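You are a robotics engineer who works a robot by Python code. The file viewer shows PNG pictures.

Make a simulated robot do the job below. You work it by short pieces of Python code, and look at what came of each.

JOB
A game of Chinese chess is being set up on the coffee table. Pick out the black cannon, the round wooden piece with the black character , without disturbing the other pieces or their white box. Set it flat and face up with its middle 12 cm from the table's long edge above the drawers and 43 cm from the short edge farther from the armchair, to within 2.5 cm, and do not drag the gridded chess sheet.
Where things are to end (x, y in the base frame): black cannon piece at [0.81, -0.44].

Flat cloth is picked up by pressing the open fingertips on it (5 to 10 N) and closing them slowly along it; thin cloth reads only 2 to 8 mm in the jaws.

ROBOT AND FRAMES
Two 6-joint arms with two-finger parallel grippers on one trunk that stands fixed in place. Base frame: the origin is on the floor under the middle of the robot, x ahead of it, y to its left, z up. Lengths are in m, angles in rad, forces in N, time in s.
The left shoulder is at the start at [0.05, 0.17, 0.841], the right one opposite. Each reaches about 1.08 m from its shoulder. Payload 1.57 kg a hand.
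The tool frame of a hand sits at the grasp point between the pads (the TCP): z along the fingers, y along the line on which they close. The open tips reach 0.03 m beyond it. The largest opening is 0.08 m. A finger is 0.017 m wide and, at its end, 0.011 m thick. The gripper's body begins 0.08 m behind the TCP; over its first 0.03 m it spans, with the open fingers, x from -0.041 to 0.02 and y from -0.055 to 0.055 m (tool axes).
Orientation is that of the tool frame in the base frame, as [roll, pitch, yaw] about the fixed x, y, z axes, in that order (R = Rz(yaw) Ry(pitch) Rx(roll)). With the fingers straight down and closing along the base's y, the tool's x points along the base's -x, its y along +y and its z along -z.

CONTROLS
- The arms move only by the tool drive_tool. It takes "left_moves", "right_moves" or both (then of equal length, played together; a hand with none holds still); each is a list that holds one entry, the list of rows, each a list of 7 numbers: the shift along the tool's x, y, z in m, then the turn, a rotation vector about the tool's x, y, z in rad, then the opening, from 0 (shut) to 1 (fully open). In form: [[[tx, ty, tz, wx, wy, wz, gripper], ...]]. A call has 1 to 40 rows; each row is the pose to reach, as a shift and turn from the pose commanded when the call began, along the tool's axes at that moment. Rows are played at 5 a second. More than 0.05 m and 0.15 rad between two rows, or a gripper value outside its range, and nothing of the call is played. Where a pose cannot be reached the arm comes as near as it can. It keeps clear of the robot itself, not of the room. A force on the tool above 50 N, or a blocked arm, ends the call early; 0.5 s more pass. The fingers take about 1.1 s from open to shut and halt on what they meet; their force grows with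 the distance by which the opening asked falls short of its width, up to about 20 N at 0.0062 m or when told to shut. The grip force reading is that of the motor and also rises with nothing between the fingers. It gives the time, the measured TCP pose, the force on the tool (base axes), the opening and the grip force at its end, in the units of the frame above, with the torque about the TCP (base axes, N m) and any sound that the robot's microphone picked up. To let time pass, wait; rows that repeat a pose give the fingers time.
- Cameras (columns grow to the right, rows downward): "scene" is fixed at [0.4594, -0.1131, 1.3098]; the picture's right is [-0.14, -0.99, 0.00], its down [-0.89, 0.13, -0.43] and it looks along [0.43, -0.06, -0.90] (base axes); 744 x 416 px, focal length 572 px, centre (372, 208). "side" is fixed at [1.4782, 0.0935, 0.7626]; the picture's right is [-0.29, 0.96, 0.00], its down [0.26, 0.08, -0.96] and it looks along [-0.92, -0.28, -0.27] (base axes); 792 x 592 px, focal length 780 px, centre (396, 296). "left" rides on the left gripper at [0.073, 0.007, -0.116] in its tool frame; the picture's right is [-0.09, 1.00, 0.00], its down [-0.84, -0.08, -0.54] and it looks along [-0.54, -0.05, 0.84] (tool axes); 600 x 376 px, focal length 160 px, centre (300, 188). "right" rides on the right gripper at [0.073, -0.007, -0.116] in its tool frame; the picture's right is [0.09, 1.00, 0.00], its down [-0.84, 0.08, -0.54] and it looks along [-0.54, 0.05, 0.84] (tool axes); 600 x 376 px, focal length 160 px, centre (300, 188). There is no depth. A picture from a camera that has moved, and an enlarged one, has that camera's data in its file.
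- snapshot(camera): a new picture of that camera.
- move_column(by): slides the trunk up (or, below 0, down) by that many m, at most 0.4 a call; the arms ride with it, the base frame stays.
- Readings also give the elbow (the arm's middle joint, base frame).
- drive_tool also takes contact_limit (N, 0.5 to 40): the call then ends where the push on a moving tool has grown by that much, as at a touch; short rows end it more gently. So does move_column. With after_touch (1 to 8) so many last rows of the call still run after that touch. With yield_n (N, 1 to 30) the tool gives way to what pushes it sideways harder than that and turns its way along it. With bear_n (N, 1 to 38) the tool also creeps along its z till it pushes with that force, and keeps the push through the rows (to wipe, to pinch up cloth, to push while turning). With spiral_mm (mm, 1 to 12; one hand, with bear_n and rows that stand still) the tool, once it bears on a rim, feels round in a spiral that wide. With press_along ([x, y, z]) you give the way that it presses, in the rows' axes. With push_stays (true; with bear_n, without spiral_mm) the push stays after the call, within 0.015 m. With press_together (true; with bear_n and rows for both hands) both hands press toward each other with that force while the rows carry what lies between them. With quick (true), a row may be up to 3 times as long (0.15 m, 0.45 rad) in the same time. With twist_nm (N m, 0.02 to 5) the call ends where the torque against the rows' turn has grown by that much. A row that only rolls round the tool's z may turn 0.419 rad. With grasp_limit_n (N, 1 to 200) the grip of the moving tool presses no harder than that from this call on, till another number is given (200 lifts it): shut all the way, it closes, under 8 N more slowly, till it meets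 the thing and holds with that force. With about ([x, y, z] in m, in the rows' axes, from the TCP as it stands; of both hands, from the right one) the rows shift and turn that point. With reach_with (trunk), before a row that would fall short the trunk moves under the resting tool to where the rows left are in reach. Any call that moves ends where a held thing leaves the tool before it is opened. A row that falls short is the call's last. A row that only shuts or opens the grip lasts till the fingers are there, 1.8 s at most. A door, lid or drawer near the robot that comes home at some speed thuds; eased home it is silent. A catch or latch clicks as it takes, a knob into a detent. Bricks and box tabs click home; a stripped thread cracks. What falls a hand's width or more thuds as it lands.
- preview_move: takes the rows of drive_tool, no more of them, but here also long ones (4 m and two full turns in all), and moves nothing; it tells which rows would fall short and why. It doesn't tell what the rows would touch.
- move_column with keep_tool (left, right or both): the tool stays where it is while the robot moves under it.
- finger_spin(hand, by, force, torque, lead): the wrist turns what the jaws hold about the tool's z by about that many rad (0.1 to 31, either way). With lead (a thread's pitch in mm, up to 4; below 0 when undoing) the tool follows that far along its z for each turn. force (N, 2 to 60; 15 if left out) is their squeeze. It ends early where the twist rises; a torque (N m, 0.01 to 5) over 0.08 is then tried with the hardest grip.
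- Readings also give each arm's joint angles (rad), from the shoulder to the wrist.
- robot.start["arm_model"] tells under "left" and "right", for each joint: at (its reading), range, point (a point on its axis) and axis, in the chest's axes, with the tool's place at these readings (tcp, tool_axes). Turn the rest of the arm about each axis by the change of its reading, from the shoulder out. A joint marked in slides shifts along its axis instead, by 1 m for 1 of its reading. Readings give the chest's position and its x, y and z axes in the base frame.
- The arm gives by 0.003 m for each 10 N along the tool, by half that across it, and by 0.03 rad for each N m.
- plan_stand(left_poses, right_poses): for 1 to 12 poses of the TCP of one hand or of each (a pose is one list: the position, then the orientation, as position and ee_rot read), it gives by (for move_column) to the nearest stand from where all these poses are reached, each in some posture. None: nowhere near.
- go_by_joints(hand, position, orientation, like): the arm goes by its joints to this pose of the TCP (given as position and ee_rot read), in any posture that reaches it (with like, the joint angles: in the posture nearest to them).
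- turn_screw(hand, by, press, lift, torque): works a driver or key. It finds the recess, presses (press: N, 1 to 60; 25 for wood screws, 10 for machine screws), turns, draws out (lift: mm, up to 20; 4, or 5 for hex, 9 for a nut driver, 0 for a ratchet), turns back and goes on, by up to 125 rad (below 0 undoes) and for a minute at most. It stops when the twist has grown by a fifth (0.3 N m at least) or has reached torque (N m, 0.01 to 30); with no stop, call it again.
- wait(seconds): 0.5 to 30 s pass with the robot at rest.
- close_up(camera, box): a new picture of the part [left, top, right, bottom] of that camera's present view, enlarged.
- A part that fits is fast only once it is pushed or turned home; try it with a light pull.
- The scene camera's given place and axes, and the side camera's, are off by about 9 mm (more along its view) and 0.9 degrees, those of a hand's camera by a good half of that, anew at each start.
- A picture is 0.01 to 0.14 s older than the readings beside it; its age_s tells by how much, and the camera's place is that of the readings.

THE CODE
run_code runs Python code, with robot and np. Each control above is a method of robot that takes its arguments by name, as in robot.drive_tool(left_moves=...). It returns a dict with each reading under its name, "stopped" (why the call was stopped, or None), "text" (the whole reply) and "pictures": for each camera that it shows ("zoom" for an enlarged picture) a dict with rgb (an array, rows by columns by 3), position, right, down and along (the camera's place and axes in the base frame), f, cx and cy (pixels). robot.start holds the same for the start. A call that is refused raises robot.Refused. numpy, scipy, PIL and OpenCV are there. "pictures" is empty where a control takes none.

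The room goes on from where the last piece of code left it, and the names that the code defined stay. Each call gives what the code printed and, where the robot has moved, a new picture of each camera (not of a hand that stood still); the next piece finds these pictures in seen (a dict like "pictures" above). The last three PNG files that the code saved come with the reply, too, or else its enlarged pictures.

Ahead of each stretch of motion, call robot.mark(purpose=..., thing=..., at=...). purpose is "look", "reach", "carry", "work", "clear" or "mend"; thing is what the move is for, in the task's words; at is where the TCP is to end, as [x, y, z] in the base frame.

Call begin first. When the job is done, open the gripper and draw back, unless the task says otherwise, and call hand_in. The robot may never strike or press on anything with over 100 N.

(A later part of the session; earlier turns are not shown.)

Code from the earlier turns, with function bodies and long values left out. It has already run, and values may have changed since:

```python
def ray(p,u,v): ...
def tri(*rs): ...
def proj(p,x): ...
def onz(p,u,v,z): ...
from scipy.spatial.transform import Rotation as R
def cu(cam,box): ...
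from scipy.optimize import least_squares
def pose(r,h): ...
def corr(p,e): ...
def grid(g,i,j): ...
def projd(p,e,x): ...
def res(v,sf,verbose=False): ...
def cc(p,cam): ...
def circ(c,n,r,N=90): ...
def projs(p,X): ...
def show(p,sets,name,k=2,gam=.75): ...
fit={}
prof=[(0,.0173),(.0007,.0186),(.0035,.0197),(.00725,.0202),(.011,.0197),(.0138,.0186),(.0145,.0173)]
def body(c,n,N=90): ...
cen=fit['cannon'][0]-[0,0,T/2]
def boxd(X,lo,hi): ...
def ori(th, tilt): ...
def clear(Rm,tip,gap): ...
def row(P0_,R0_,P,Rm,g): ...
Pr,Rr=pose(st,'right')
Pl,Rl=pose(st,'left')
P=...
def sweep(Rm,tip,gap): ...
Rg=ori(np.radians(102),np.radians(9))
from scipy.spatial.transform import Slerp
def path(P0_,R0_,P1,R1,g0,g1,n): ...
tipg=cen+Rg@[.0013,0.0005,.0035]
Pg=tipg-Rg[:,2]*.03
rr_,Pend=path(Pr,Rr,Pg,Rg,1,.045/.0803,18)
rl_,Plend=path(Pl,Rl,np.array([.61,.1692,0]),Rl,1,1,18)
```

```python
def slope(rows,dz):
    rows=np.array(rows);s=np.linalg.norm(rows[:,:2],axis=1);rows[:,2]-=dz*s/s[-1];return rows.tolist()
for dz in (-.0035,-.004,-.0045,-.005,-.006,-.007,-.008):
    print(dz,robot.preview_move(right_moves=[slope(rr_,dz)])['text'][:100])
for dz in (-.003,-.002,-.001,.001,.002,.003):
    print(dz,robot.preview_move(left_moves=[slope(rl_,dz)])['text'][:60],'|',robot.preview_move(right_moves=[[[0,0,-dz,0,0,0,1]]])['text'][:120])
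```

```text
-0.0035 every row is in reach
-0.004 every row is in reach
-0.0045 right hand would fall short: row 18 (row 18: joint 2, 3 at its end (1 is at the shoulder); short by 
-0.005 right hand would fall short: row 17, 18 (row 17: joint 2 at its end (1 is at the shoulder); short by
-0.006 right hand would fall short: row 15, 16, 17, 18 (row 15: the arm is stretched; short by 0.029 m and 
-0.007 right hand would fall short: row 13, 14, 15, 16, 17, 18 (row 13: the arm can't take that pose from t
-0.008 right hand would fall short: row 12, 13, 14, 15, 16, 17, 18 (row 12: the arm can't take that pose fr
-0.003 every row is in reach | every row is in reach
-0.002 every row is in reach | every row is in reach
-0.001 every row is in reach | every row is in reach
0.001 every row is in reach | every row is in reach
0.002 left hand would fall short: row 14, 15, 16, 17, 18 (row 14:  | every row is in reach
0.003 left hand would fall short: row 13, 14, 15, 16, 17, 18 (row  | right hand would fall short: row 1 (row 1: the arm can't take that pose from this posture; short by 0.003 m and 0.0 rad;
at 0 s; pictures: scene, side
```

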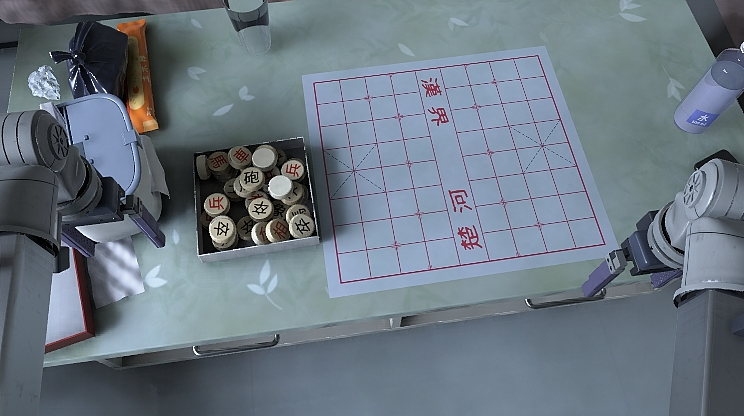

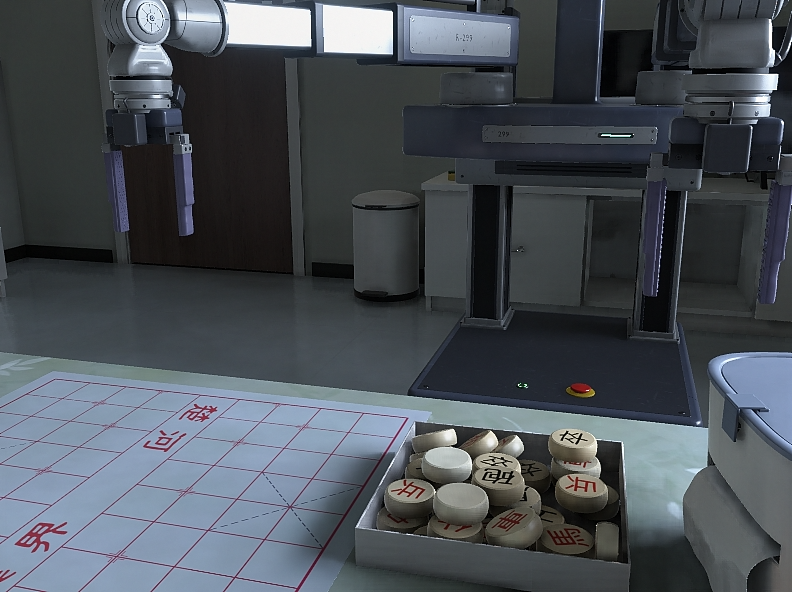

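```python
robot.mark(purpose="reach",thing="black cannon piece",at=[float(x) for x in Pg])
r=robot.drive_tool(right_moves=[slope(rr_,-.002)],left_moves=[slope(rl_,-.0005)])
print(r['text'])
P,Rm=pose(r,'right')
if r['stopped'] is None and np.linalg.norm((P-Pg)[:2])<.01 and r['left_position'][0]<.63:
    r=robot.move_column(by=float(.518-P[2]));print(r['text'])
```

```text
time_s: 2.1
left_position: [0.7166, 0.1702, 0.6192]
left_ee_rot: [3.141, -0.002, -3.141]
left_ft_force: [0.6, -0.3, -0.4]
left_wrist_torque: [0.0, 0.0, -0.03]
left_finger_gap: 0.0803
left_gripper_force: 0.1
left_joint angles: [0.0, 0.0, 0.12, 0.147, 0.0, -1.571, 0.002]
left_elbow: [0.6197, 0.1702, 0.8399]
right_position: [0.7457, -0.3006, 0.6198]
right_ee_rot: [3.139, 0.048, -3.077]
right_ft_force: [-0.1, 0.1, -0.4]
right_wrist_torque: [0.01, -0.01, -0.01]
right_finger_gap: 0.0649
right_gripper_force: 0.0
right_joint angles: [0.187, 0.0, 0.154, 0.143, 0.014, -1.522, -0.253]
right_elbow: [0.6374, -0.2815, 0.839]
right hand out of reach, approached as far as the arm can: row 8 (row 8: the arm can't take that pose from this posture; short by 0.045 m and 0.017 rad)
left joints allow a turn about the tool's z of: [0.0, 0.0]
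right joints allow a turn about the tool's z of: [3.142, -2.618]
trunk travel left (down, up): [-0.346, 0.624]
chest position: [0.0002, -0.0007, 0.8402]
chest axes: [[1.0, 0.0, -0.0007], [0.0, 1.0, 0.0002], [0.0007, -0.0002, 1.0]]
at 2 s; pictures: scene, right, left, side
```

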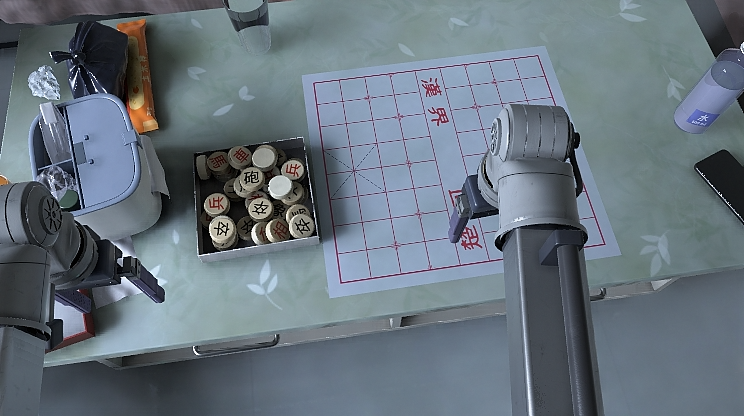

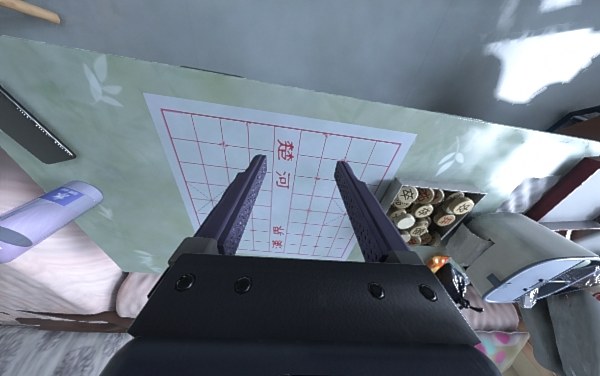

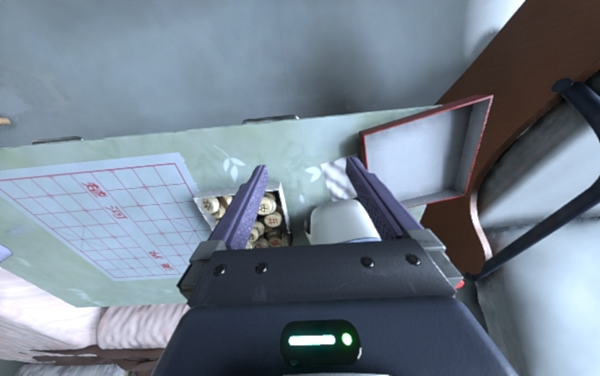

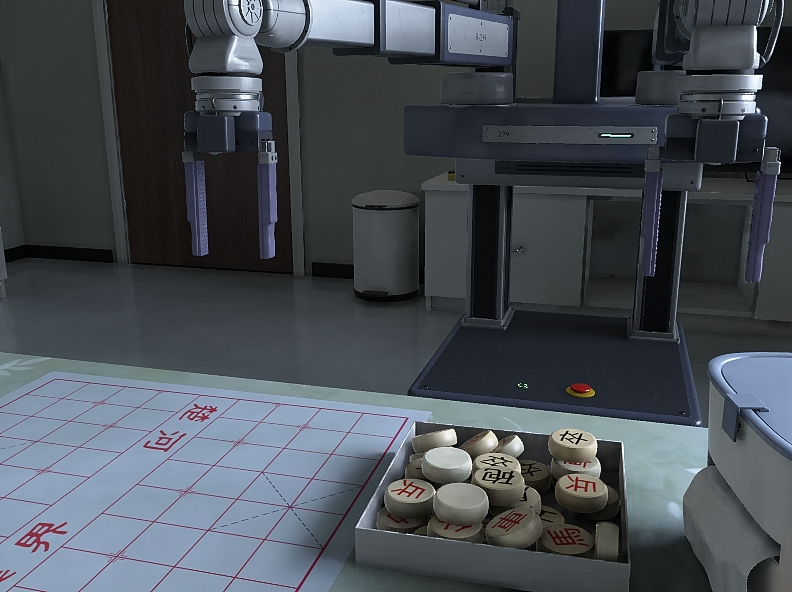

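```python
Pr,Rr=pose(r,'right');Pl,Rl=pose(r,'left')
import re
def pv(**k):
    t=robot.preview_move(**k)['text']
    if t.startswith('every'):return 'ok'
    m=re.search(r'\(row (\d+):.*?short by ([\d.]+)',t);return 'r%s/%s'%m.groups()
print([(dz,pv(right_moves=[[[0,0,-dz/1000,0,0,0,.8]]])) for dz in range(-6,7)])
def offs(rows,dz,ramp):
    rows=np.array(rows);s=np.linalg.norm(rows[:,:2],axis=1);rows[:,2]-=dz*(s/s[-1] if ramp else 1);return rows.tolist()
for n in (1,13,18,26):
    rr_,Pend=path(Pr,Rr,Pg,Rg,.81,.045/.0803,n)
    for ramp in (1,0):
        print(n,ramp,[(dz,pv(right_moves=[offs(rr_,dz/1000,ramp)])) for dz in range(-6,6)])
```

```text
[(-6, 'r1/0.005'), (-5, 'r1/0.004'), (-4, 'ok'), (-3, 'ok'), (-2, 'ok'), (-1, 'ok'), (0, 'ok'), (1, 'ok'), (2, 'r1/0.003'), (3, 'r1/0.004'), (4, 'r1/0.005'), (5, 'r1/0.006'), (6, 'r1/0.007')]
1 1 [(-6, 'r1/0.127'), (-5, 'ok'), (-4, 'ok'), (-3, 'ok'), (-2, 'ok'), (-1, 'r1/0.289'), (0, 'r1/0.3'), (1, 'r1/0.312'), (2, 'r1/0.312'), (3, 'r1/0.323'), (4, 'r1/0.323'), (5, 'r1/0.335')]
1 0 [(-6, 'r1/0.127'), (-5, 'ok'), (-4, 'ok'), (-3, 'ok'), (-2, 'ok'), (-1, 'r1/0.289'), (0, 'r1/0.3'), (1, 'r1/0.312'), (2, 'r1/0.312'), (3, 'r1/0.323'), (4, 'r1/0.323'), (5, 'r1/0.335')]
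13 1 [(-6, 'ok'), (-5, 'r4/0.011'), (-4, 'r4/0.033'), (-3, 'r4/0.033'), (-2, 'r3/0.009'), (-1, 'r3/0.018'), (0, 'r3/0.018'), (1, 'r3/0.018'), (2, 'r3/0.026'), (3, 'r3/0.026'), (4, 'r3/0.026'), (5, 'r3/0.026')]
13 0 [(-6, 'r1/0.007'), (-5, 'r1/0.005'), (-4, 'r1/0.004'), (-3, 'r9/0.039'), (-2, 'r6/0.031'), (-1, 'r4/0.011'), (0, 'r3/0.018'), (1, 'r2/0.017'), (2, 'r1/0.005'), (3, 'r1/0.006'), (4, 'r1/0.007'), (5, 'r1/0.008')]
18 1 [(-6, 'r5/0.012'), (-5, 'r4/0.01'), (-4, 'r4/0.01'), (-3, 'r4/0.019'), (-2, 'r4/0.019'), (-1, 'r4/0.019'), (0, 'r3/0.008'), (1, 'r3/0.008'), (2, 'r3/0.008'), (3, 'r3/0.008'), (4, 'r3/0.008'), (5, 'r3/0.015')]
18 0 [(-6, 'r1/0.005'), (-5, 'r1/0.004'), (-4, 'r1/0.003'), (-3, 'ok'), (-2, 'r8/0.02'), (-1, 'r5/0.012'), (0, 'r3/0.008'), (1, 'r2/0.01'), (2, 'r1/0.004'), (3, 'r1/0.005'), (4, 'r1/0.006'), (5, 'r1/0.007')]
26 1 [(-6, 'r5/0.012'), (-5, 'r4/0.01'), (-4, 'r4/0.01'), (-3, 'r4/0.01'), (-2, 'r4/0.01'), (-1, 'r4/0.01'), (0, 'r4/0.01'), (1, 'r4/0.01'), (2, 'r4/0.01'), (3, 'r4/0.01'), (4, 'r4/0.01'), (5, 'r4/0.01')]
26 0 [(-6, 'r1/0.005'), (-5, 'r1/0.004'), (-4, 'ok'), (-3, 'ok'), (-2, 'r12/0.021'), (-1, 'r7/0.016'), (0, 'r4/0.01'), (1, 'r2/0.005'), (2, 'r1/0.003'), (3, 'r1/0.004'), (4, 'r1/0.005'), (5, 'r1/0.006')]
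at 2 s; pictures: scene, side
```

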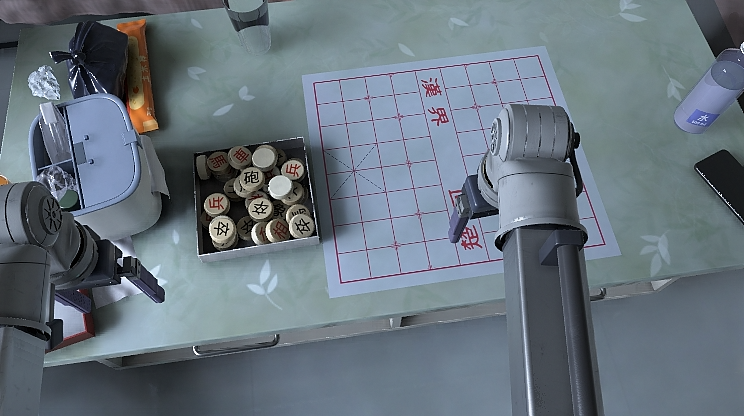

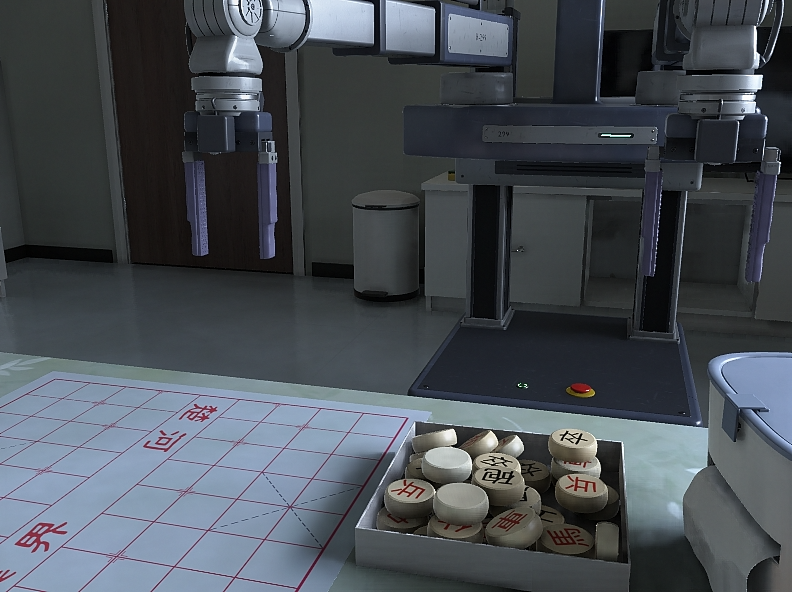

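```python
import time
t0=time.time()
def band(prev,rw,guess,key='right_moves'):
    def ok(dz):
        x=list(rw);x[2]-=dz;return pv(**{key:[prev+[x]]})=='ok'
    c=None
    for d in (0,-.001,.001,-.002,.002,-.003,.003,-.004,.004):
        if ok(guess+d):c=guess+d;break
    if c is None:return None
    out=[]
    for sg in (-1,1):
        a_,b_=c,c+sg*.008
        for _ in range(5):
            m=(a_+b_)/2
            if ok(m):a_=m
            else:b_=m
        out.append((a_+b_)/2)
    return out
def at_s(P0_,R0_,P1,R1,g0,g1,s):
    Rm=Slerp([0,1],R.from_matrix([R0_,R1]))(s).as_matrix();P=P0_+(P1-P0_)*s
    P[2]=P0_[2]+.22*(Rm[2,2]-R0_[2,2]);return row(P0_,R0_,P,Rm,g0+(g1-g0)*s)
prev=[];g_=-.0014;keys=[]
for s in (0,.05,.15,.3,.5,.75,1):
    rw=at_s(Pr,Rr,Pg,Rg,.81,.56,s);b_=band(prev,rw,g_);print(s,b_,np.array(rw))
    if b_ is None:break
    g_=sum(b_)/2;rw[2]-=g_;prev.append(rw);keys.append((s,g_))
print(keys,time.time()-t0)
```

```text
0 [-0.004025, 0.0019749999999999998] [ 0.   -0.    0.    0.    0.    0.    0.81]
0.05 [-0.00465, 0.0006000000000000001] [-0.0104  0.0153  0.0005 -0.0006 -0.0054 -0.0072  0.7975]
0.15 [-0.005649999999999999, -0.0006499999999999999] [-0.0313  0.0458  0.0014 -0.0018 -0.0163 -0.0216  0.7725]
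0.3 [-0.006274999999999999, -0.0012749999999999992] [-0.0625  0.0916  0.0028 -0.0037 -0.0326 -0.0433  0.735 ]
0.5 [-0.007149999999999998, -0.0018999999999999991] [-0.1042  0.1527  0.0045 -0.0061 -0.0544 -0.0721  0.685 ]
0.75 [-0.007649999999999997, -0.0026499999999999987] [-0.1563  0.229   0.0065 -0.0091 -0.0815 -0.1082  0.6225]
1 [-0.008024999999999997, -0.003024999999999998] [-0.2085  0.3054  0.0083 -0.0122 -0.1087 -0.1443  0.56  ]
[(0, -0.001025), (0.05, -0.002025), (0.15, -0.003149999999999999), (0.3, -0.0037749999999999993), (0.5, -0.004524999999999999), (0.75, -0.005149999999999998), (1, -0.005524999999999998)] 20.881664514541626
at 2 s; pictures: scene, side
```

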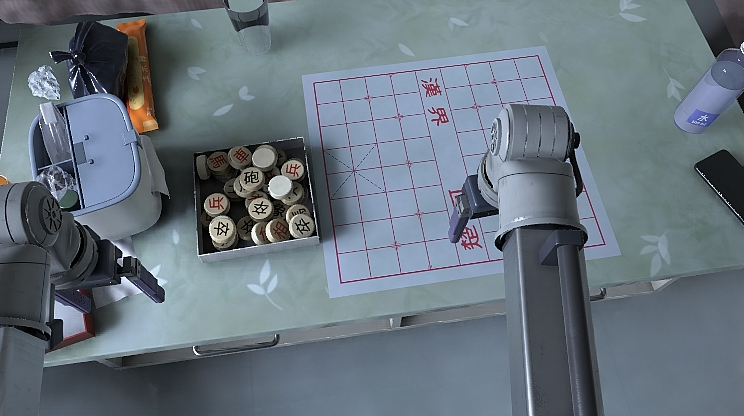

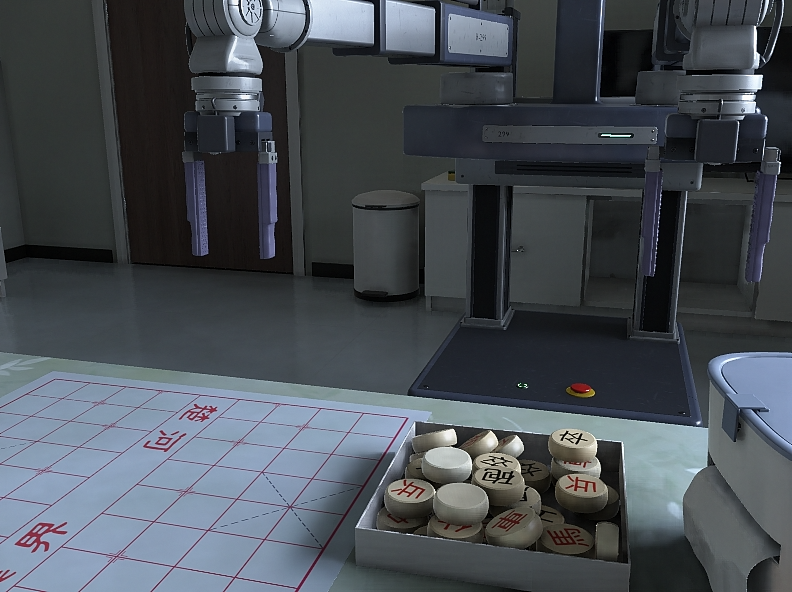

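```python
def centre(P0_,R0_,P1,R1,key,ss=(0,.15,.5,1),g_=-.001):
    prev=[];keys=[]
    for s in ss:
        rw=at_s(P0_,R0_,P1,R1,.5,.5,s);b_=band(prev,rw,g_,key)
        if b_ is None:print('none at',s);break
        g_=sum(b_)/2;rw[2]-=g_;prev.append(rw);keys.append((s,g_));print(s,np.array(b_))
    return keys
def build(P0_,R0_,P1,R1,g0,g1,n,keys):
    rows=[];K=np.array(keys)
    for i in range(1,n+1):
        t=i/n;s=t*t*(3-2*t);rw=at_s(P0_,R0_,P1,R1,g0,g1,s);rw[2]-=float(np.interp(s,K[:,0],K[:,1]));rows.append(rw)
    return rows
PL=np.array([.61,.1702,0])
kl=centre(Pl,Rl,PL,Rl,'left_moves',(0,.3,.6,1))
keys[0]=(0,-.002);keys[1]=(.05,-.0026)
rr_=build(Pr,Rr,Pg,Rg,.81,.045/.0803,12,keys);rl_=build(Pl,Rl,PL,Rl,1,1,12,kl)
print([(dz,pv(right_moves=[offs(rr_,dz/1000,0)]),pv(left_moves=[offs(rl_,dz/1000,0)])) for dz in (-2,-1.5,-1,0,1,1.5,2)])
```

```text
0 [-0.0044  0.0016]
0.3 [-0.0035  0.0015]
0.6 [-0.0024  0.0026]
1 [-0.0023  0.0027]
[(-2, 'r1/0.005', 'r3/0.009'), (-1.5, 'r1/0.004', 'r4/0.012'), (-1, 'ok', 'r5/0.007'), (0, 'ok', 'ok'), (1, 'ok', 'ok'), (1.5, 'ok', 'ok'), (2, 'r6/0.012', 'ok')]
at 2 s; pictures: scene, side
```

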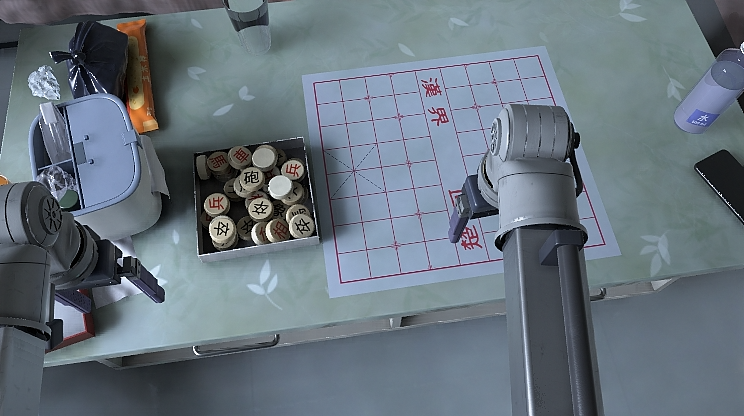

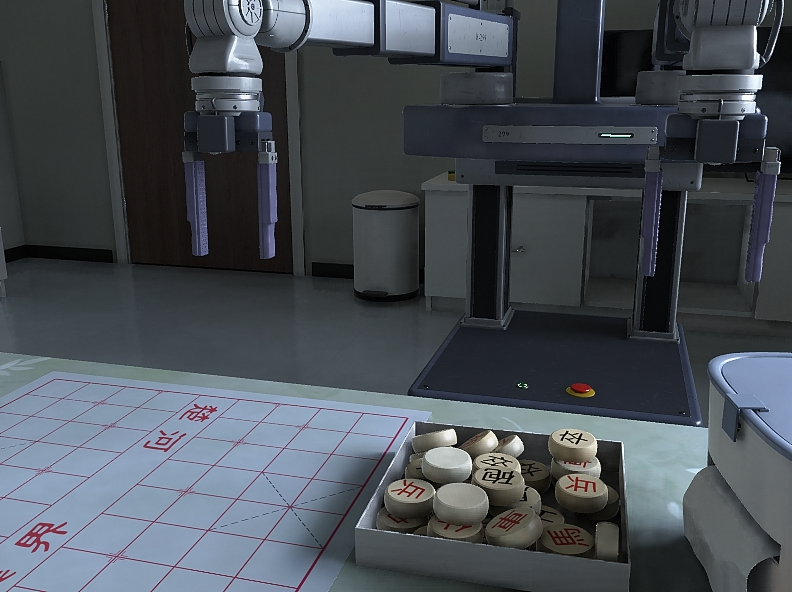

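```python
rl_=build(Pl,Rl,PL,Rl,1,1,12,[(0,-.0002),(1,.0002)])
print(pv(right_moves=[rr_],left_moves=[rl_]))
robot.mark(purpose="reach",thing="black cannon piece",at=[float(x) for x in Pg])
r=robot.drive_tool(right_moves=[rr_],left_moves=[rl_])
print(r['text'])
P,Rm=pose(r,'right')
if r['stopped'] is None and np.linalg.norm((P-Pg)[:2])<.012 and r['left_position'][0]<.63:
    r=robot.move_column(by=float(.518-P[2]));print(r['text'])
```

```text
ok
time_s: 4.3
left_position: [0.6387, 0.1697, 0.6199]
left_ee_rot: [3.141, -0.004, -3.141]
left_ft_force: [-1.1, -0.4, -0.5]
left_wrist_torque: [0.02, 0.04, -0.03]
left_finger_gap: 0.0803
left_gripper_force: 0.1
left_joint angles: [0.0, 0.0, 0.082, 0.106, 0.0, -1.571, 0.0]
left_elbow: [0.5383, 0.1702, 0.8406]
right_position: [0.8707, -0.0804, 0.6209]
right_ee_rot: [3.14, 0.127, -2.975]
right_ft_force: [-0.9, 0.2, -0.6]
right_wrist_torque: [0.04, -0.01, -0.01]
right_finger_gap: 0.0495
right_gripper_force: 0.1
right_joint angles: [-0.106, 0.0, 0.204, 0.194, 0.009, -1.443, -0.061]
right_elbow: [0.7414, -0.0996, 0.8412]
right hand out of reach, approached as far as the arm can: row 8 (row 8: the arm can't take that pose from this posture; short by 0.022 m and 0.017 rad)
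left joints allow a turn about the tool's z of: [2.967, -2.967]
right joints allow a turn about the tool's z of: [2.967, -2.793]
trunk travel left (down, up): [-0.346, 0.624]
chest position: [0.0003, -0.0004, 0.8398]
chest axes: [[1.0, 0.0001, -0.0008], [-0.0001, 1.0, -0.0001], [0.0008, 0.0001, 1.0]]
at 4 s; pictures: scene, right, left, side
```

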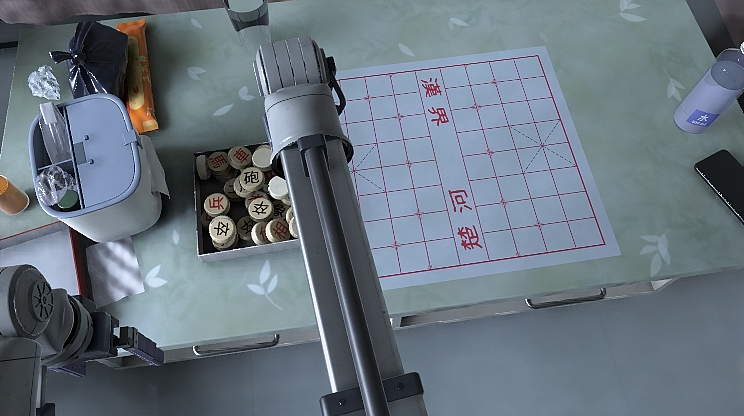

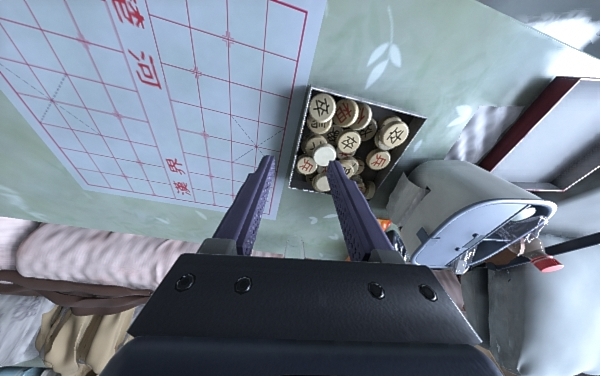

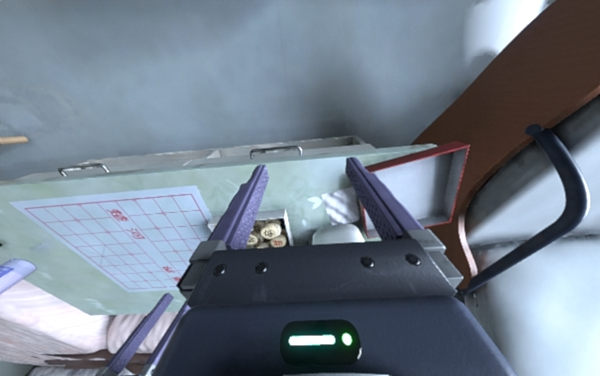

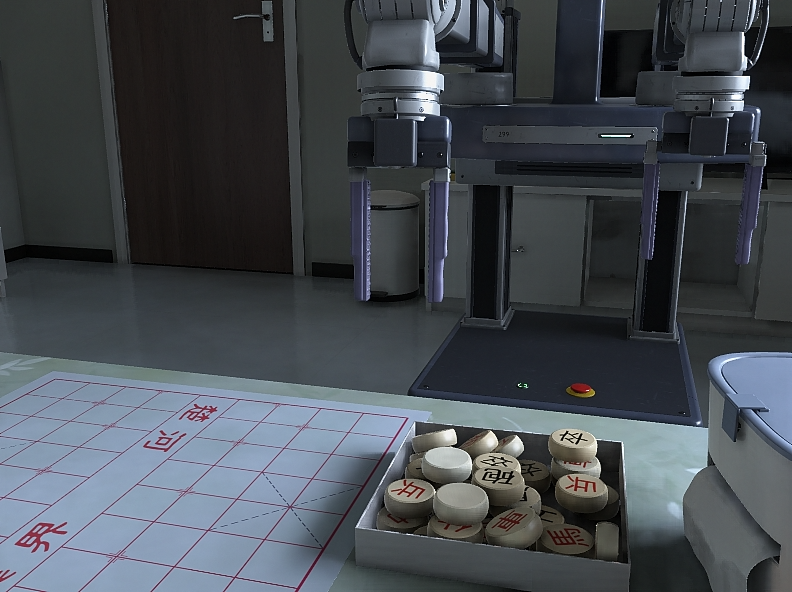

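```python
print('last rows in base frame:')
for rw in rr_[5:9]:print(Pr+Rr@np.array(rw[:3]),R.from_matrix(Rr@R.from_rotvec(rw[3:6]).as_matrix()).as_euler('xyz'))
Pr,Rr=pose(r,'right');Pl,Rl=pose(r,'left')
k2=centre(Pr,Rr,Pg,Rg,'right_moves',(0,.1,.2,.35,.5,.75,1),0)
for s in (.1,.2,.5,1):print('direct',s,band([],at_s(Pr,Rr,Pg,Rg,.6,.6,s),dict(k2).get(s,0)))
for d in ([.04,0,0],[-.04,0,0],[0,.04,0],[0,-.04,0],[-.15,0,0],[0,-.15,0]):
    print(d,band([],row(Pr,Rr,Pr+d,Rr,.6),0))
print(robot.preview_move(right_moves=[[[0,0,.01,0,0,0,.6]]])['text'],robot.preview_move(right_moves=[[[0,0,-.01,0,0,0,.6]]])['text'])
```

```text
last rows in base frame:
[ 0.8401 -0.1415  0.6162] [ 3.1383  0.1026 -3.0048]
[ 0.8635 -0.102   0.6162] [ 3.1388  0.1161 -2.9869]
[ 0.8855 -0.0648  0.6162] [ 3.1394  0.1289 -2.9699]
[ 0.9049 -0.0321  0.6164] [ 3.1402  0.1401 -2.9549]
0 [-0.0039  0.0021]
0.1 [-0.004   0.0013]
0.2 [-0.0037  0.0013]
0.35 [-0.0041  0.0011]
0.5 [-0.0034  0.0019]
0.75 [-0.0034  0.0016]
1 [-0.0037  0.0015]
direct 0.1 [-0.0034999999999999996, 0.0015000000000000005]
direct 0.2 [-0.0036249999999999998, 0.0013750000000000008]
direct 0.5 [-0.004374999999999999, 0.0006250000000000002]
direct 1 [-0.003749999999999999, 0.0007500000000000007]
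[0.04, 0, 0] [-0.003875, 0.0011250000000000001]
[-0.04, 0, 0] [-0.003875, 0.0011250000000000001]
[0, 0.04, 0] [-0.003875, 0.0011250000000000001]
[0, -0.04, 0] [-0.003875, 0.0011250000000000001]
[-0.15, 0, 0] [-0.003875, 0.000875]
[0, -0.15, 0] [-0.0036249999999999998, 0.0011250000000000001]
right hand would fall short: row 1 (row 1: the arm can't take that pose from this posture; short by 0.009 m and 0.0 rad; no clear posture reaches the last pose from here; with reach_with the robot looks for a place from which the rows are in reach) right hand would fall short: row 1 (row 1: the arm can't take that pose from this posture; short by 0.011 m and 0.0 rad; no clear posture reaches the last pose from here; it does with the tool turned by [0.209, -0.157, 0.017] rad about the base axes; with reach_with the robot looks for a place from which the rows are in reach)
at 4 s; pictures: scene, side
```

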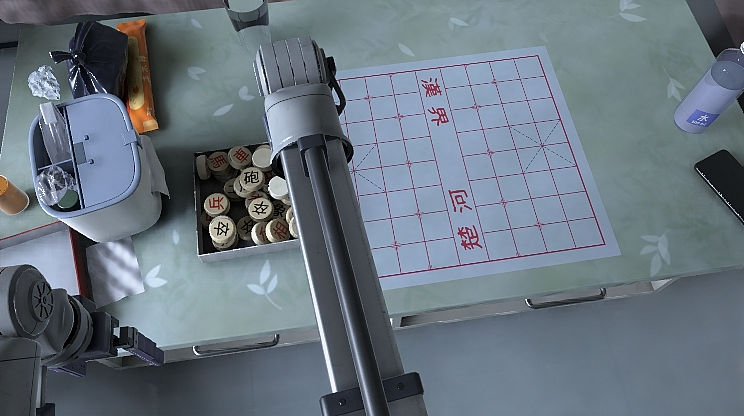

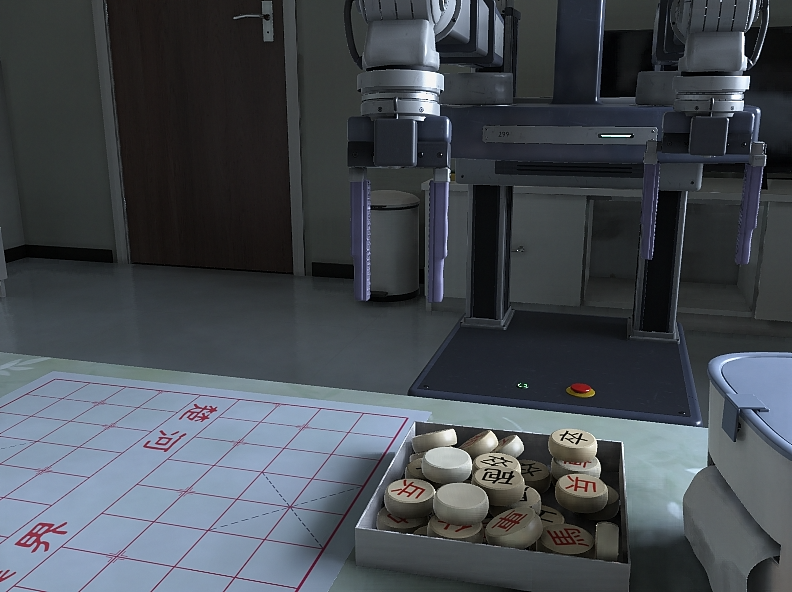

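```python
Lc=cc(seen['left'],'left')
print('handle',tri(ray(cc(seen['scene'],'scene'),236,351),ray(Lc,276,148)))
rr_=build(Pr,Rr,Pg,Rg,.625,.565,5,[(0,-.001),(1,-.0013)])
print([(dz,pv(right_moves=[offs(rr_,dz/1000,0)])) for dz in (-2,-1,0,1,2)])
assert pv(right_moves=[rr_])=='ok'
robot.mark(purpose="reach",thing="black cannon piece",at=[float(x) for x in Pg])
r=robot.drive_tool(right_moves=[rr_])
print(r['text'])
P,Rm=pose(r,'right')
if r['stopped'] is None and np.linalg.norm((P-Pg)[:2])<.012:
    r=robot.move_column(by=float(.518-P[2]));print(r['text'])
print(Pg,R.from_matrix(Rg).as_euler('xyz'))
```

```text
handle (array([0.7052, 0.0903, 0.2993]), [0.0021633316587945815, 0.0021633316587946643])
[(-2, 'ok'), (-1, 'ok'), (0, 'ok'), (1, 'r4/0.029'), (2, 'r2/0.01')]
time_s: 6.0
left_position: [0.6389, 0.1697, 0.6199]
left_ee_rot: [3.141, -0.004, -3.141]
left_ft_force: [0.1, 0.6, 0.0]
left_wrist_torque: [-0.01, -0.02, 0.03]
left_finger_gap: 0.0803
left_gripper_force: 0.1
left_joint angles: [0.0, 0.0, 0.082, 0.106, 0.0, -1.571, 0.0]
left_elbow: [0.5383, 0.1702, 0.8406]
right_position: [0.935, 0.02, 0.6213]
right_ee_rot: [3.141, 0.154, -2.931]
right_ft_force: [1.3, 0.9, 0.5]
right_wrist_torque: [0.01, 0.0, -0.03]
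right_finger_gap: 0.0458
right_gripper_force: 0.1
right_joint angles: [-0.211, 0.0, 0.237, 0.232, 0.0, -1.417, 0.0]
right_elbow: [0.8046, -0.0085, 0.8408]
right joints allow a turn about the tool's z of: [2.967, -2.967]
trunk travel left (down, up): [-0.346, 0.624]
chest position: [0.0003, -0.0003, 0.8399]
chest axes: [[1.0, 0.0, -0.0009], [0.0, 1.0, -0.0003], [0.0009, 0.0003, 1.0]]
time_s: 7.7
left_position: [0.6397, 0.1712, 0.516]
left_ee_rot: [3.141, -0.004, -3.141]
left_ft_force: [-0.2, -0.1, 0.5]
left_wrist_torque: [0.0, -0.02, 0.06]
left_finger_gap: 0.0803
left_gripper_force: 0.0
left_joint angles: [0.0, 0.0, 0.082, 0.106, 0.0, -1.571, 0.0]
left_elbow: [0.5392, 0.17, 0.7369]
right_position: [0.9347, 0.0192, 0.5182]
right_ee_rot: [3.141, 0.154, -2.929]
right_ft_force: [-0.1, 0.2, 0.1]
right_wrist_torque: [0.02, 0.03, -0.01]
right_finger_gap: 0.0458
right_gripper_force: 0.0
right_joint angles: [-0.209, 0.0, 0.237, 0.234, 0.0, -1.415, 0.0]
right_elbow: [0.8027, -0.0092, 0.7377]
trunk travel left (down, up): [-0.242, 0.728]
chest position: [0.002, 0.0002, 0.7357]
chest axes: [[1.0, 0.0, -0.0008], [0.0, 1.0, -0.0002], [0.0008, 0.0002, 1.0]]
[0.9341 0.0176 0.4939] [-3.1415  0.1571 -2.9321]
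at 8 s; pictures: scene, right, left, side
```

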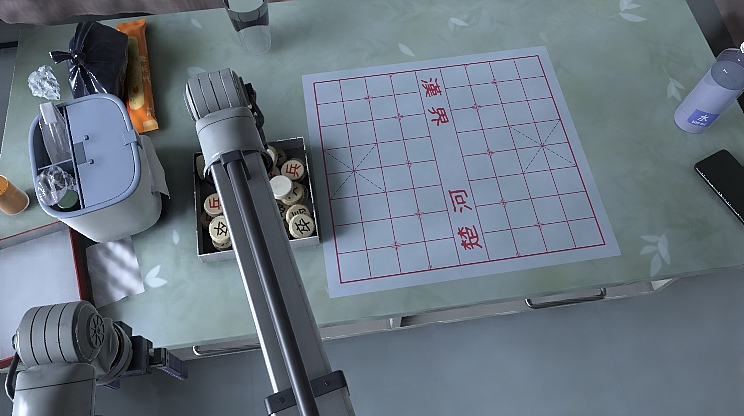

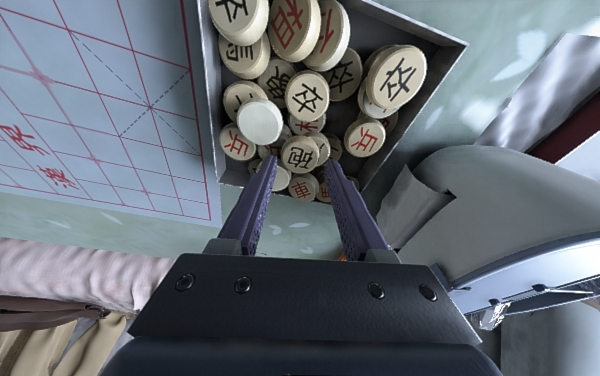

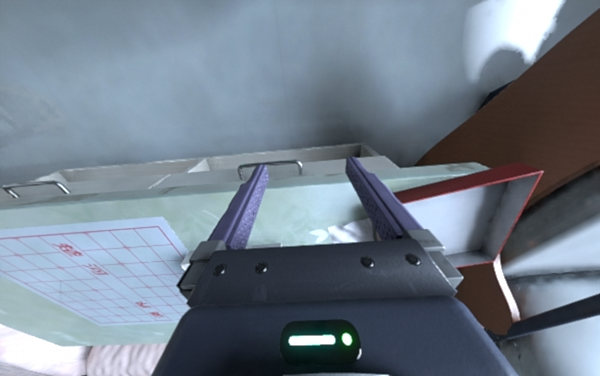

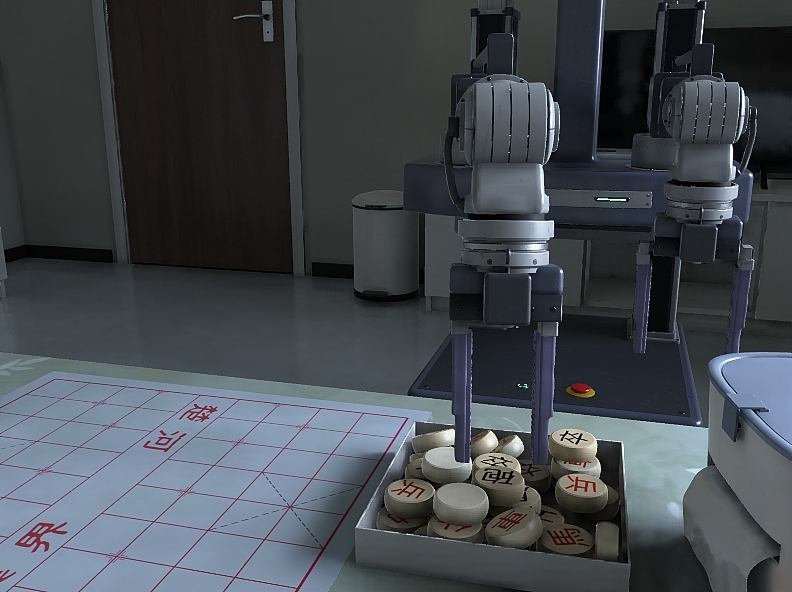

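```python
h1=cu("right",[220,85,380,205]);s1=cu("side",[430,420,570,525])
Hc,Sc2=cc(h1,'right'),cc(s1,'side')
Pr,Rr=pose(r,'right');gap=r['right_finger_gap']
def fing(P,Rm,gap):
    L=[]
    for s in (-1,1):
        cs=[(-.0083,gap/2+.0005),(.0083,gap/2+.0005),(.0083,gap/2+.0115),(-.0083,gap/2+.0115)]
        for i in range(4):
            for t in np.linspace(0,1,15):
                q=np.array(cs[i])*(1-t)+np.array(cs[(i+1)%4])*t;L.append(P+Rm@[q[0],s*q[1],.03])
    return np.array(L)
sets2=[(np.vstack([circ(c-n*h,n,r_) for h,r_ in (prof[0],prof[3])]),col) for (c,n),col in zip(fit.values(),[(0,255,0),(255,0,0),(0,0,255),(255,255,0)])]
show(Hc,sets2+[(fing(Pr,Rr,gap),(255,128,0))],'o1.png',k=3);show(Sc2,sets2+[(fing(Pr,Rr,gap),(255,128,0))],'o2.png')
```

```text
at 8 s; pictures: o1.png, o2.png
```

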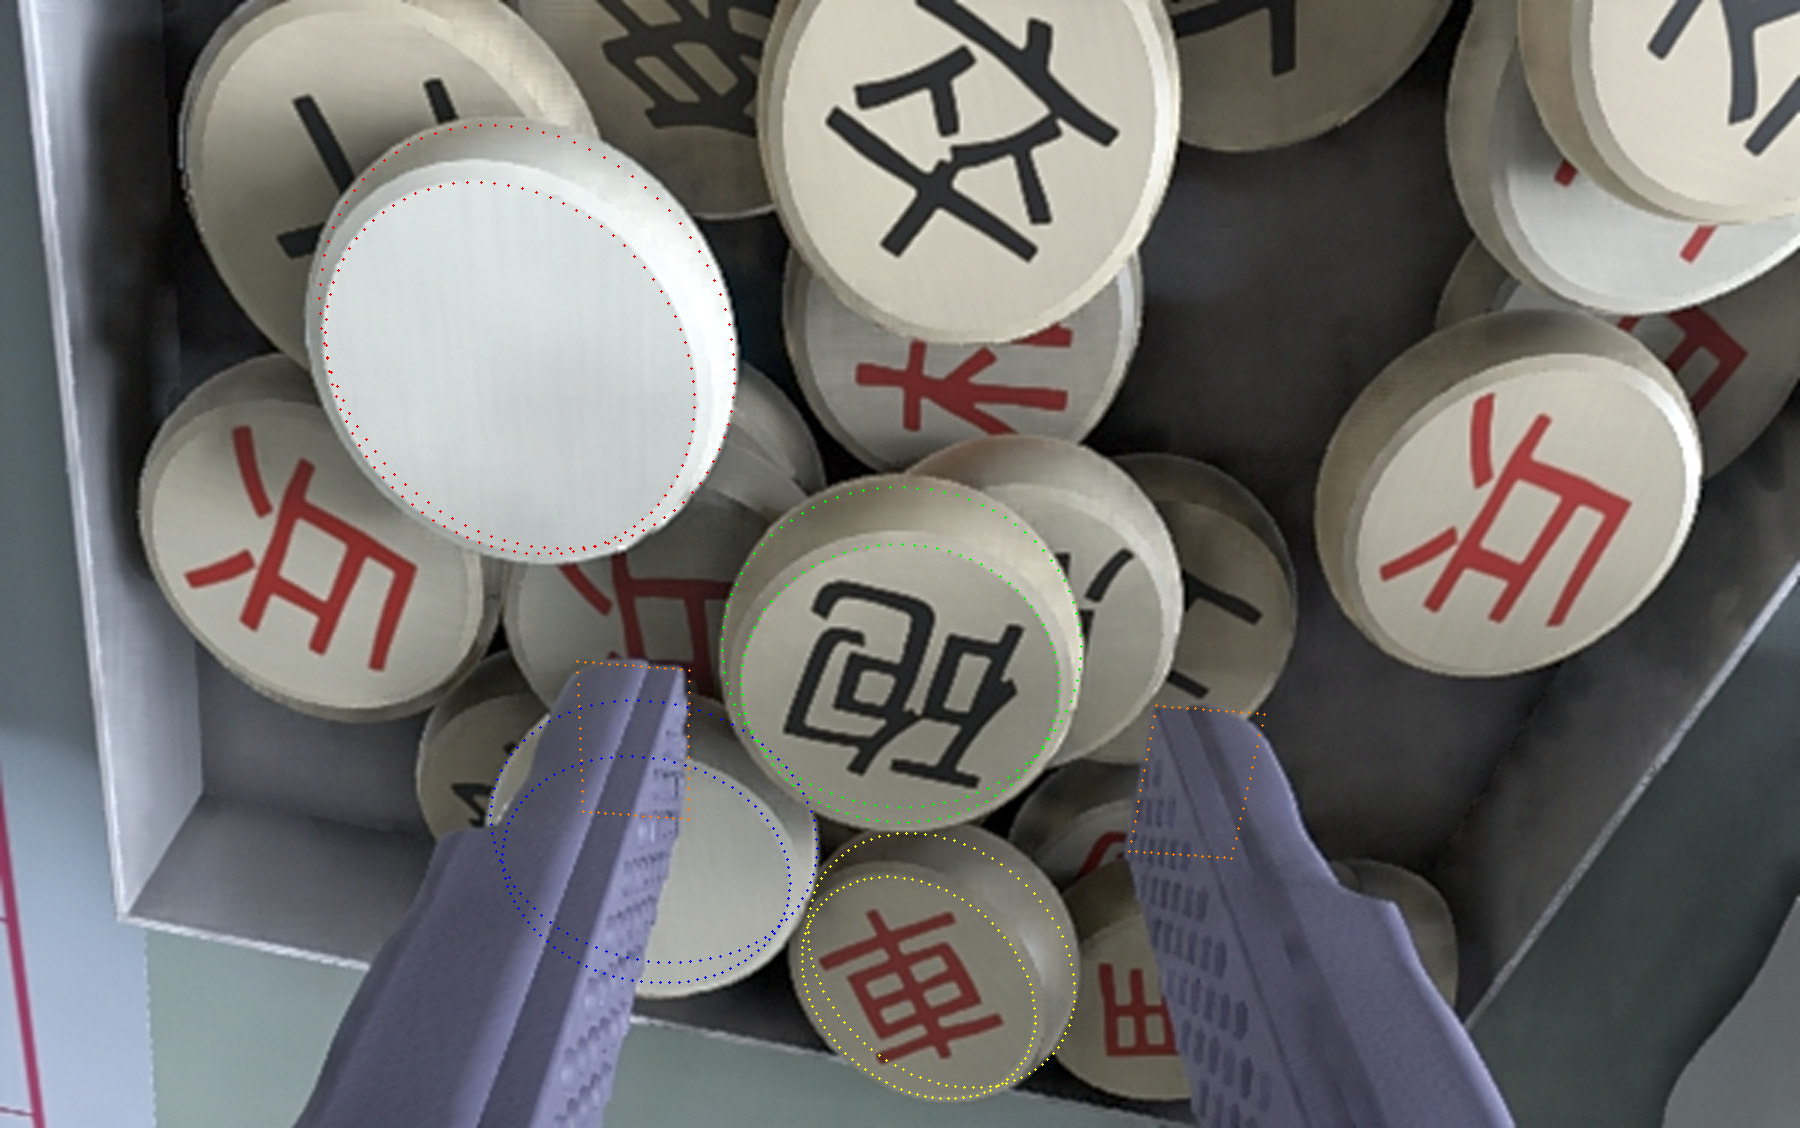

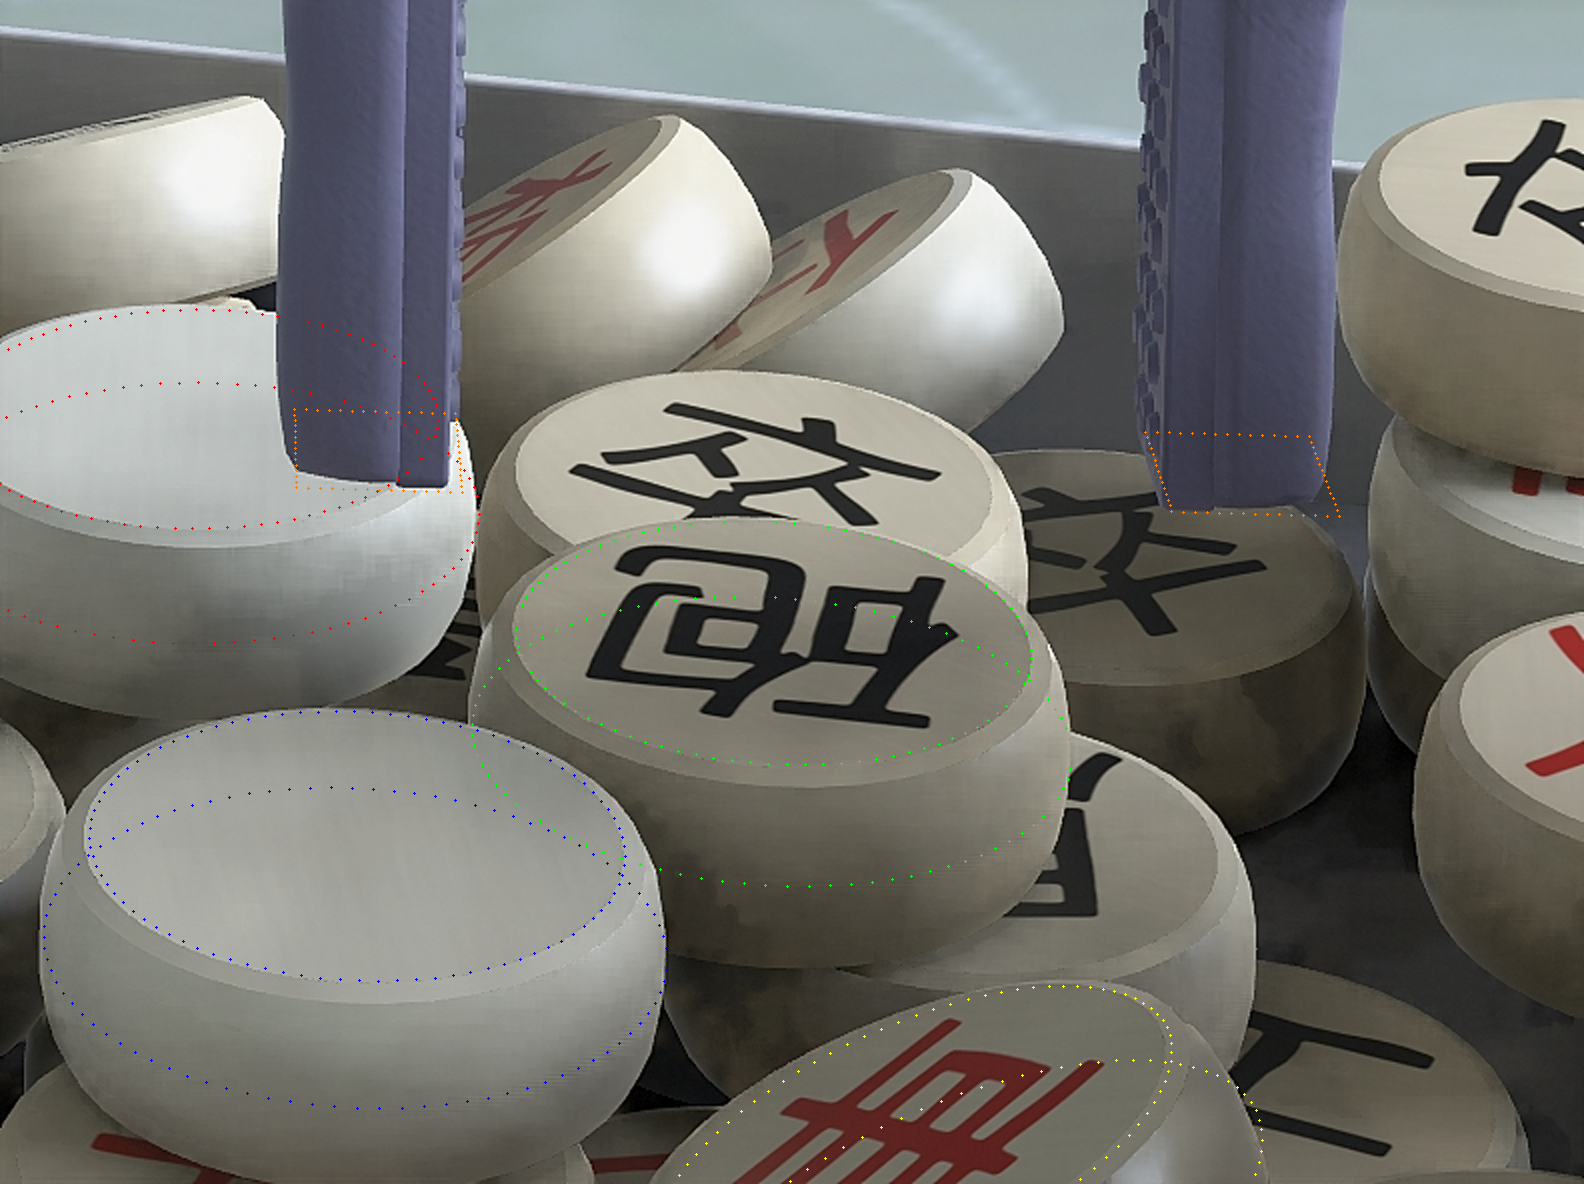

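```python
tip=Pr+Rr[:,2]*.03;print(tip,tipg,Rr.T@np.r_[(tip-tipg)[:2],0])
for dy in (0,-.0005):
  for dx in (-.001,-.0005,0,.0005,.001,.0015):
    t=tip+Rr[:,0]*dx+Rr[:,1]*dy;t[2]=tipg[2]
    print(dx,dy,sweep(Rr,t,gap))
# hand-camera check of the neck between the face-down pieces
for n,L in {'blank1':[(478,182),(327,335),(694,395),(545,552)],'cannon':[(741,680),(1057,690),(900,546),(905,815)]}.items():
    X=np.array([onz(Hc,*((np.array(u)+.5)/3-.5),.4752) for u in L])
    s=least_squares(lambda w:np.linalg.norm(X[:,:2]-w[:2],axis=1)-w[2],[*fit[n][0][:2],.0175]);print(n,s.x,fit[n][0])
```

```text
[0.9392 0.0202 0.4886] [0.9387 0.0186 0.4643] [-0.0008  0.0014  0.0001]
-0.001 0 {'cannon': 0.8, 'blank1': 3.2, 'blank2': -1.1, 'che': 24.9, 'zu': 31.7, 'under': 2.5, 'bingu': 2.5, 'redu': 21.5}
-0.0005 0 {'cannon': 0.8, 'blank1': 2.7, 'blank2': -0.6, 'che': 25.3, 'zu': 31.2, 'under': 2.5, 'bingu': 2.5, 'redu': 21.7}
0 0 {'cannon': 0.8, 'blank1': 2.2, 'blank2': -0.1, 'che': 25.8, 'zu': 30.8, 'under': 2.5, 'bingu': 2.5, 'redu': 21.9}
0.0005 0 {'cannon': 0.8, 'blank1': 1.8, 'blank2': 0.2, 'che': 26.3, 'zu': 30.4, 'under': 2.5, 'bingu': 2.6, 'redu': 22.0}
0.001 0 {'cannon': 0.8, 'blank1': 1.3, 'blank2': 0.7, 'che': 26.7, 'zu': 29.9, 'under': 2.5, 'bingu': 2.7, 'redu': 22.2}
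0.0015 0 {'cannon': 0.8, 'blank1': 0.8, 'blank2': 1.2, 'che': 27.2, 'zu': 29.5, 'under': 2.5, 'bingu': 2.6, 'redu': 22.4}
-0.001 -0.0005 {'cannon': 1.3, 'blank1': 3.0, 'blank2': -1.1, 'che': 24.7, 'zu': 31.5, 'under': 2.5, 'bingu': 2.5, 'redu': 21.7}
-0.0005 -0.0005 {'cannon': 1.3, 'blank1': 2.6, 'blank2': -0.6, 'che': 25.2, 'zu': 31.0, 'under': 2.5, 'bingu': 2.5, 'redu': 21.8}
0 -0.0005 {'cannon': 1.3, 'blank1': 2.1, 'blank2': -0.1, 'che': 25.6, 'zu': 30.6, 'under': 2.5, 'bingu': 2.5, 'redu': 22.0}
0.0005 -0.0005 {'cannon': 1.3, 'blank1': 1.7, 'blank2': 0.2, 'che': 26.1, 'zu': 30.1, 'under': 2.5, 'bingu': 2.6, 'redu': 22.2}
0.001 -0.0005 {'cannon': 1.3, 'blank1': 1.2, 'blank2': 0.7, 'che': 26.6, 'zu': 29.7, 'under': 2.5, 'bingu': 2.7, 'redu': 22.3}
0.0015 -0.0005 {'cannon': 1.3, 'blank1': 0.7, 'blank2': 1.2, 'che': 27.0, 'zu': 29.3, 'under': 2.5, 'bingu': 2.6, 'redu': 22.5}
blank1 [ 0.918  -0.0265  0.0172] [ 0.918  -0.0266  0.4752]
cannon [0.9392 0.0181 0.017 ] [0.9395 0.0183 0.4752]
at 8 s; pictures: none, as the robot has not moved
```

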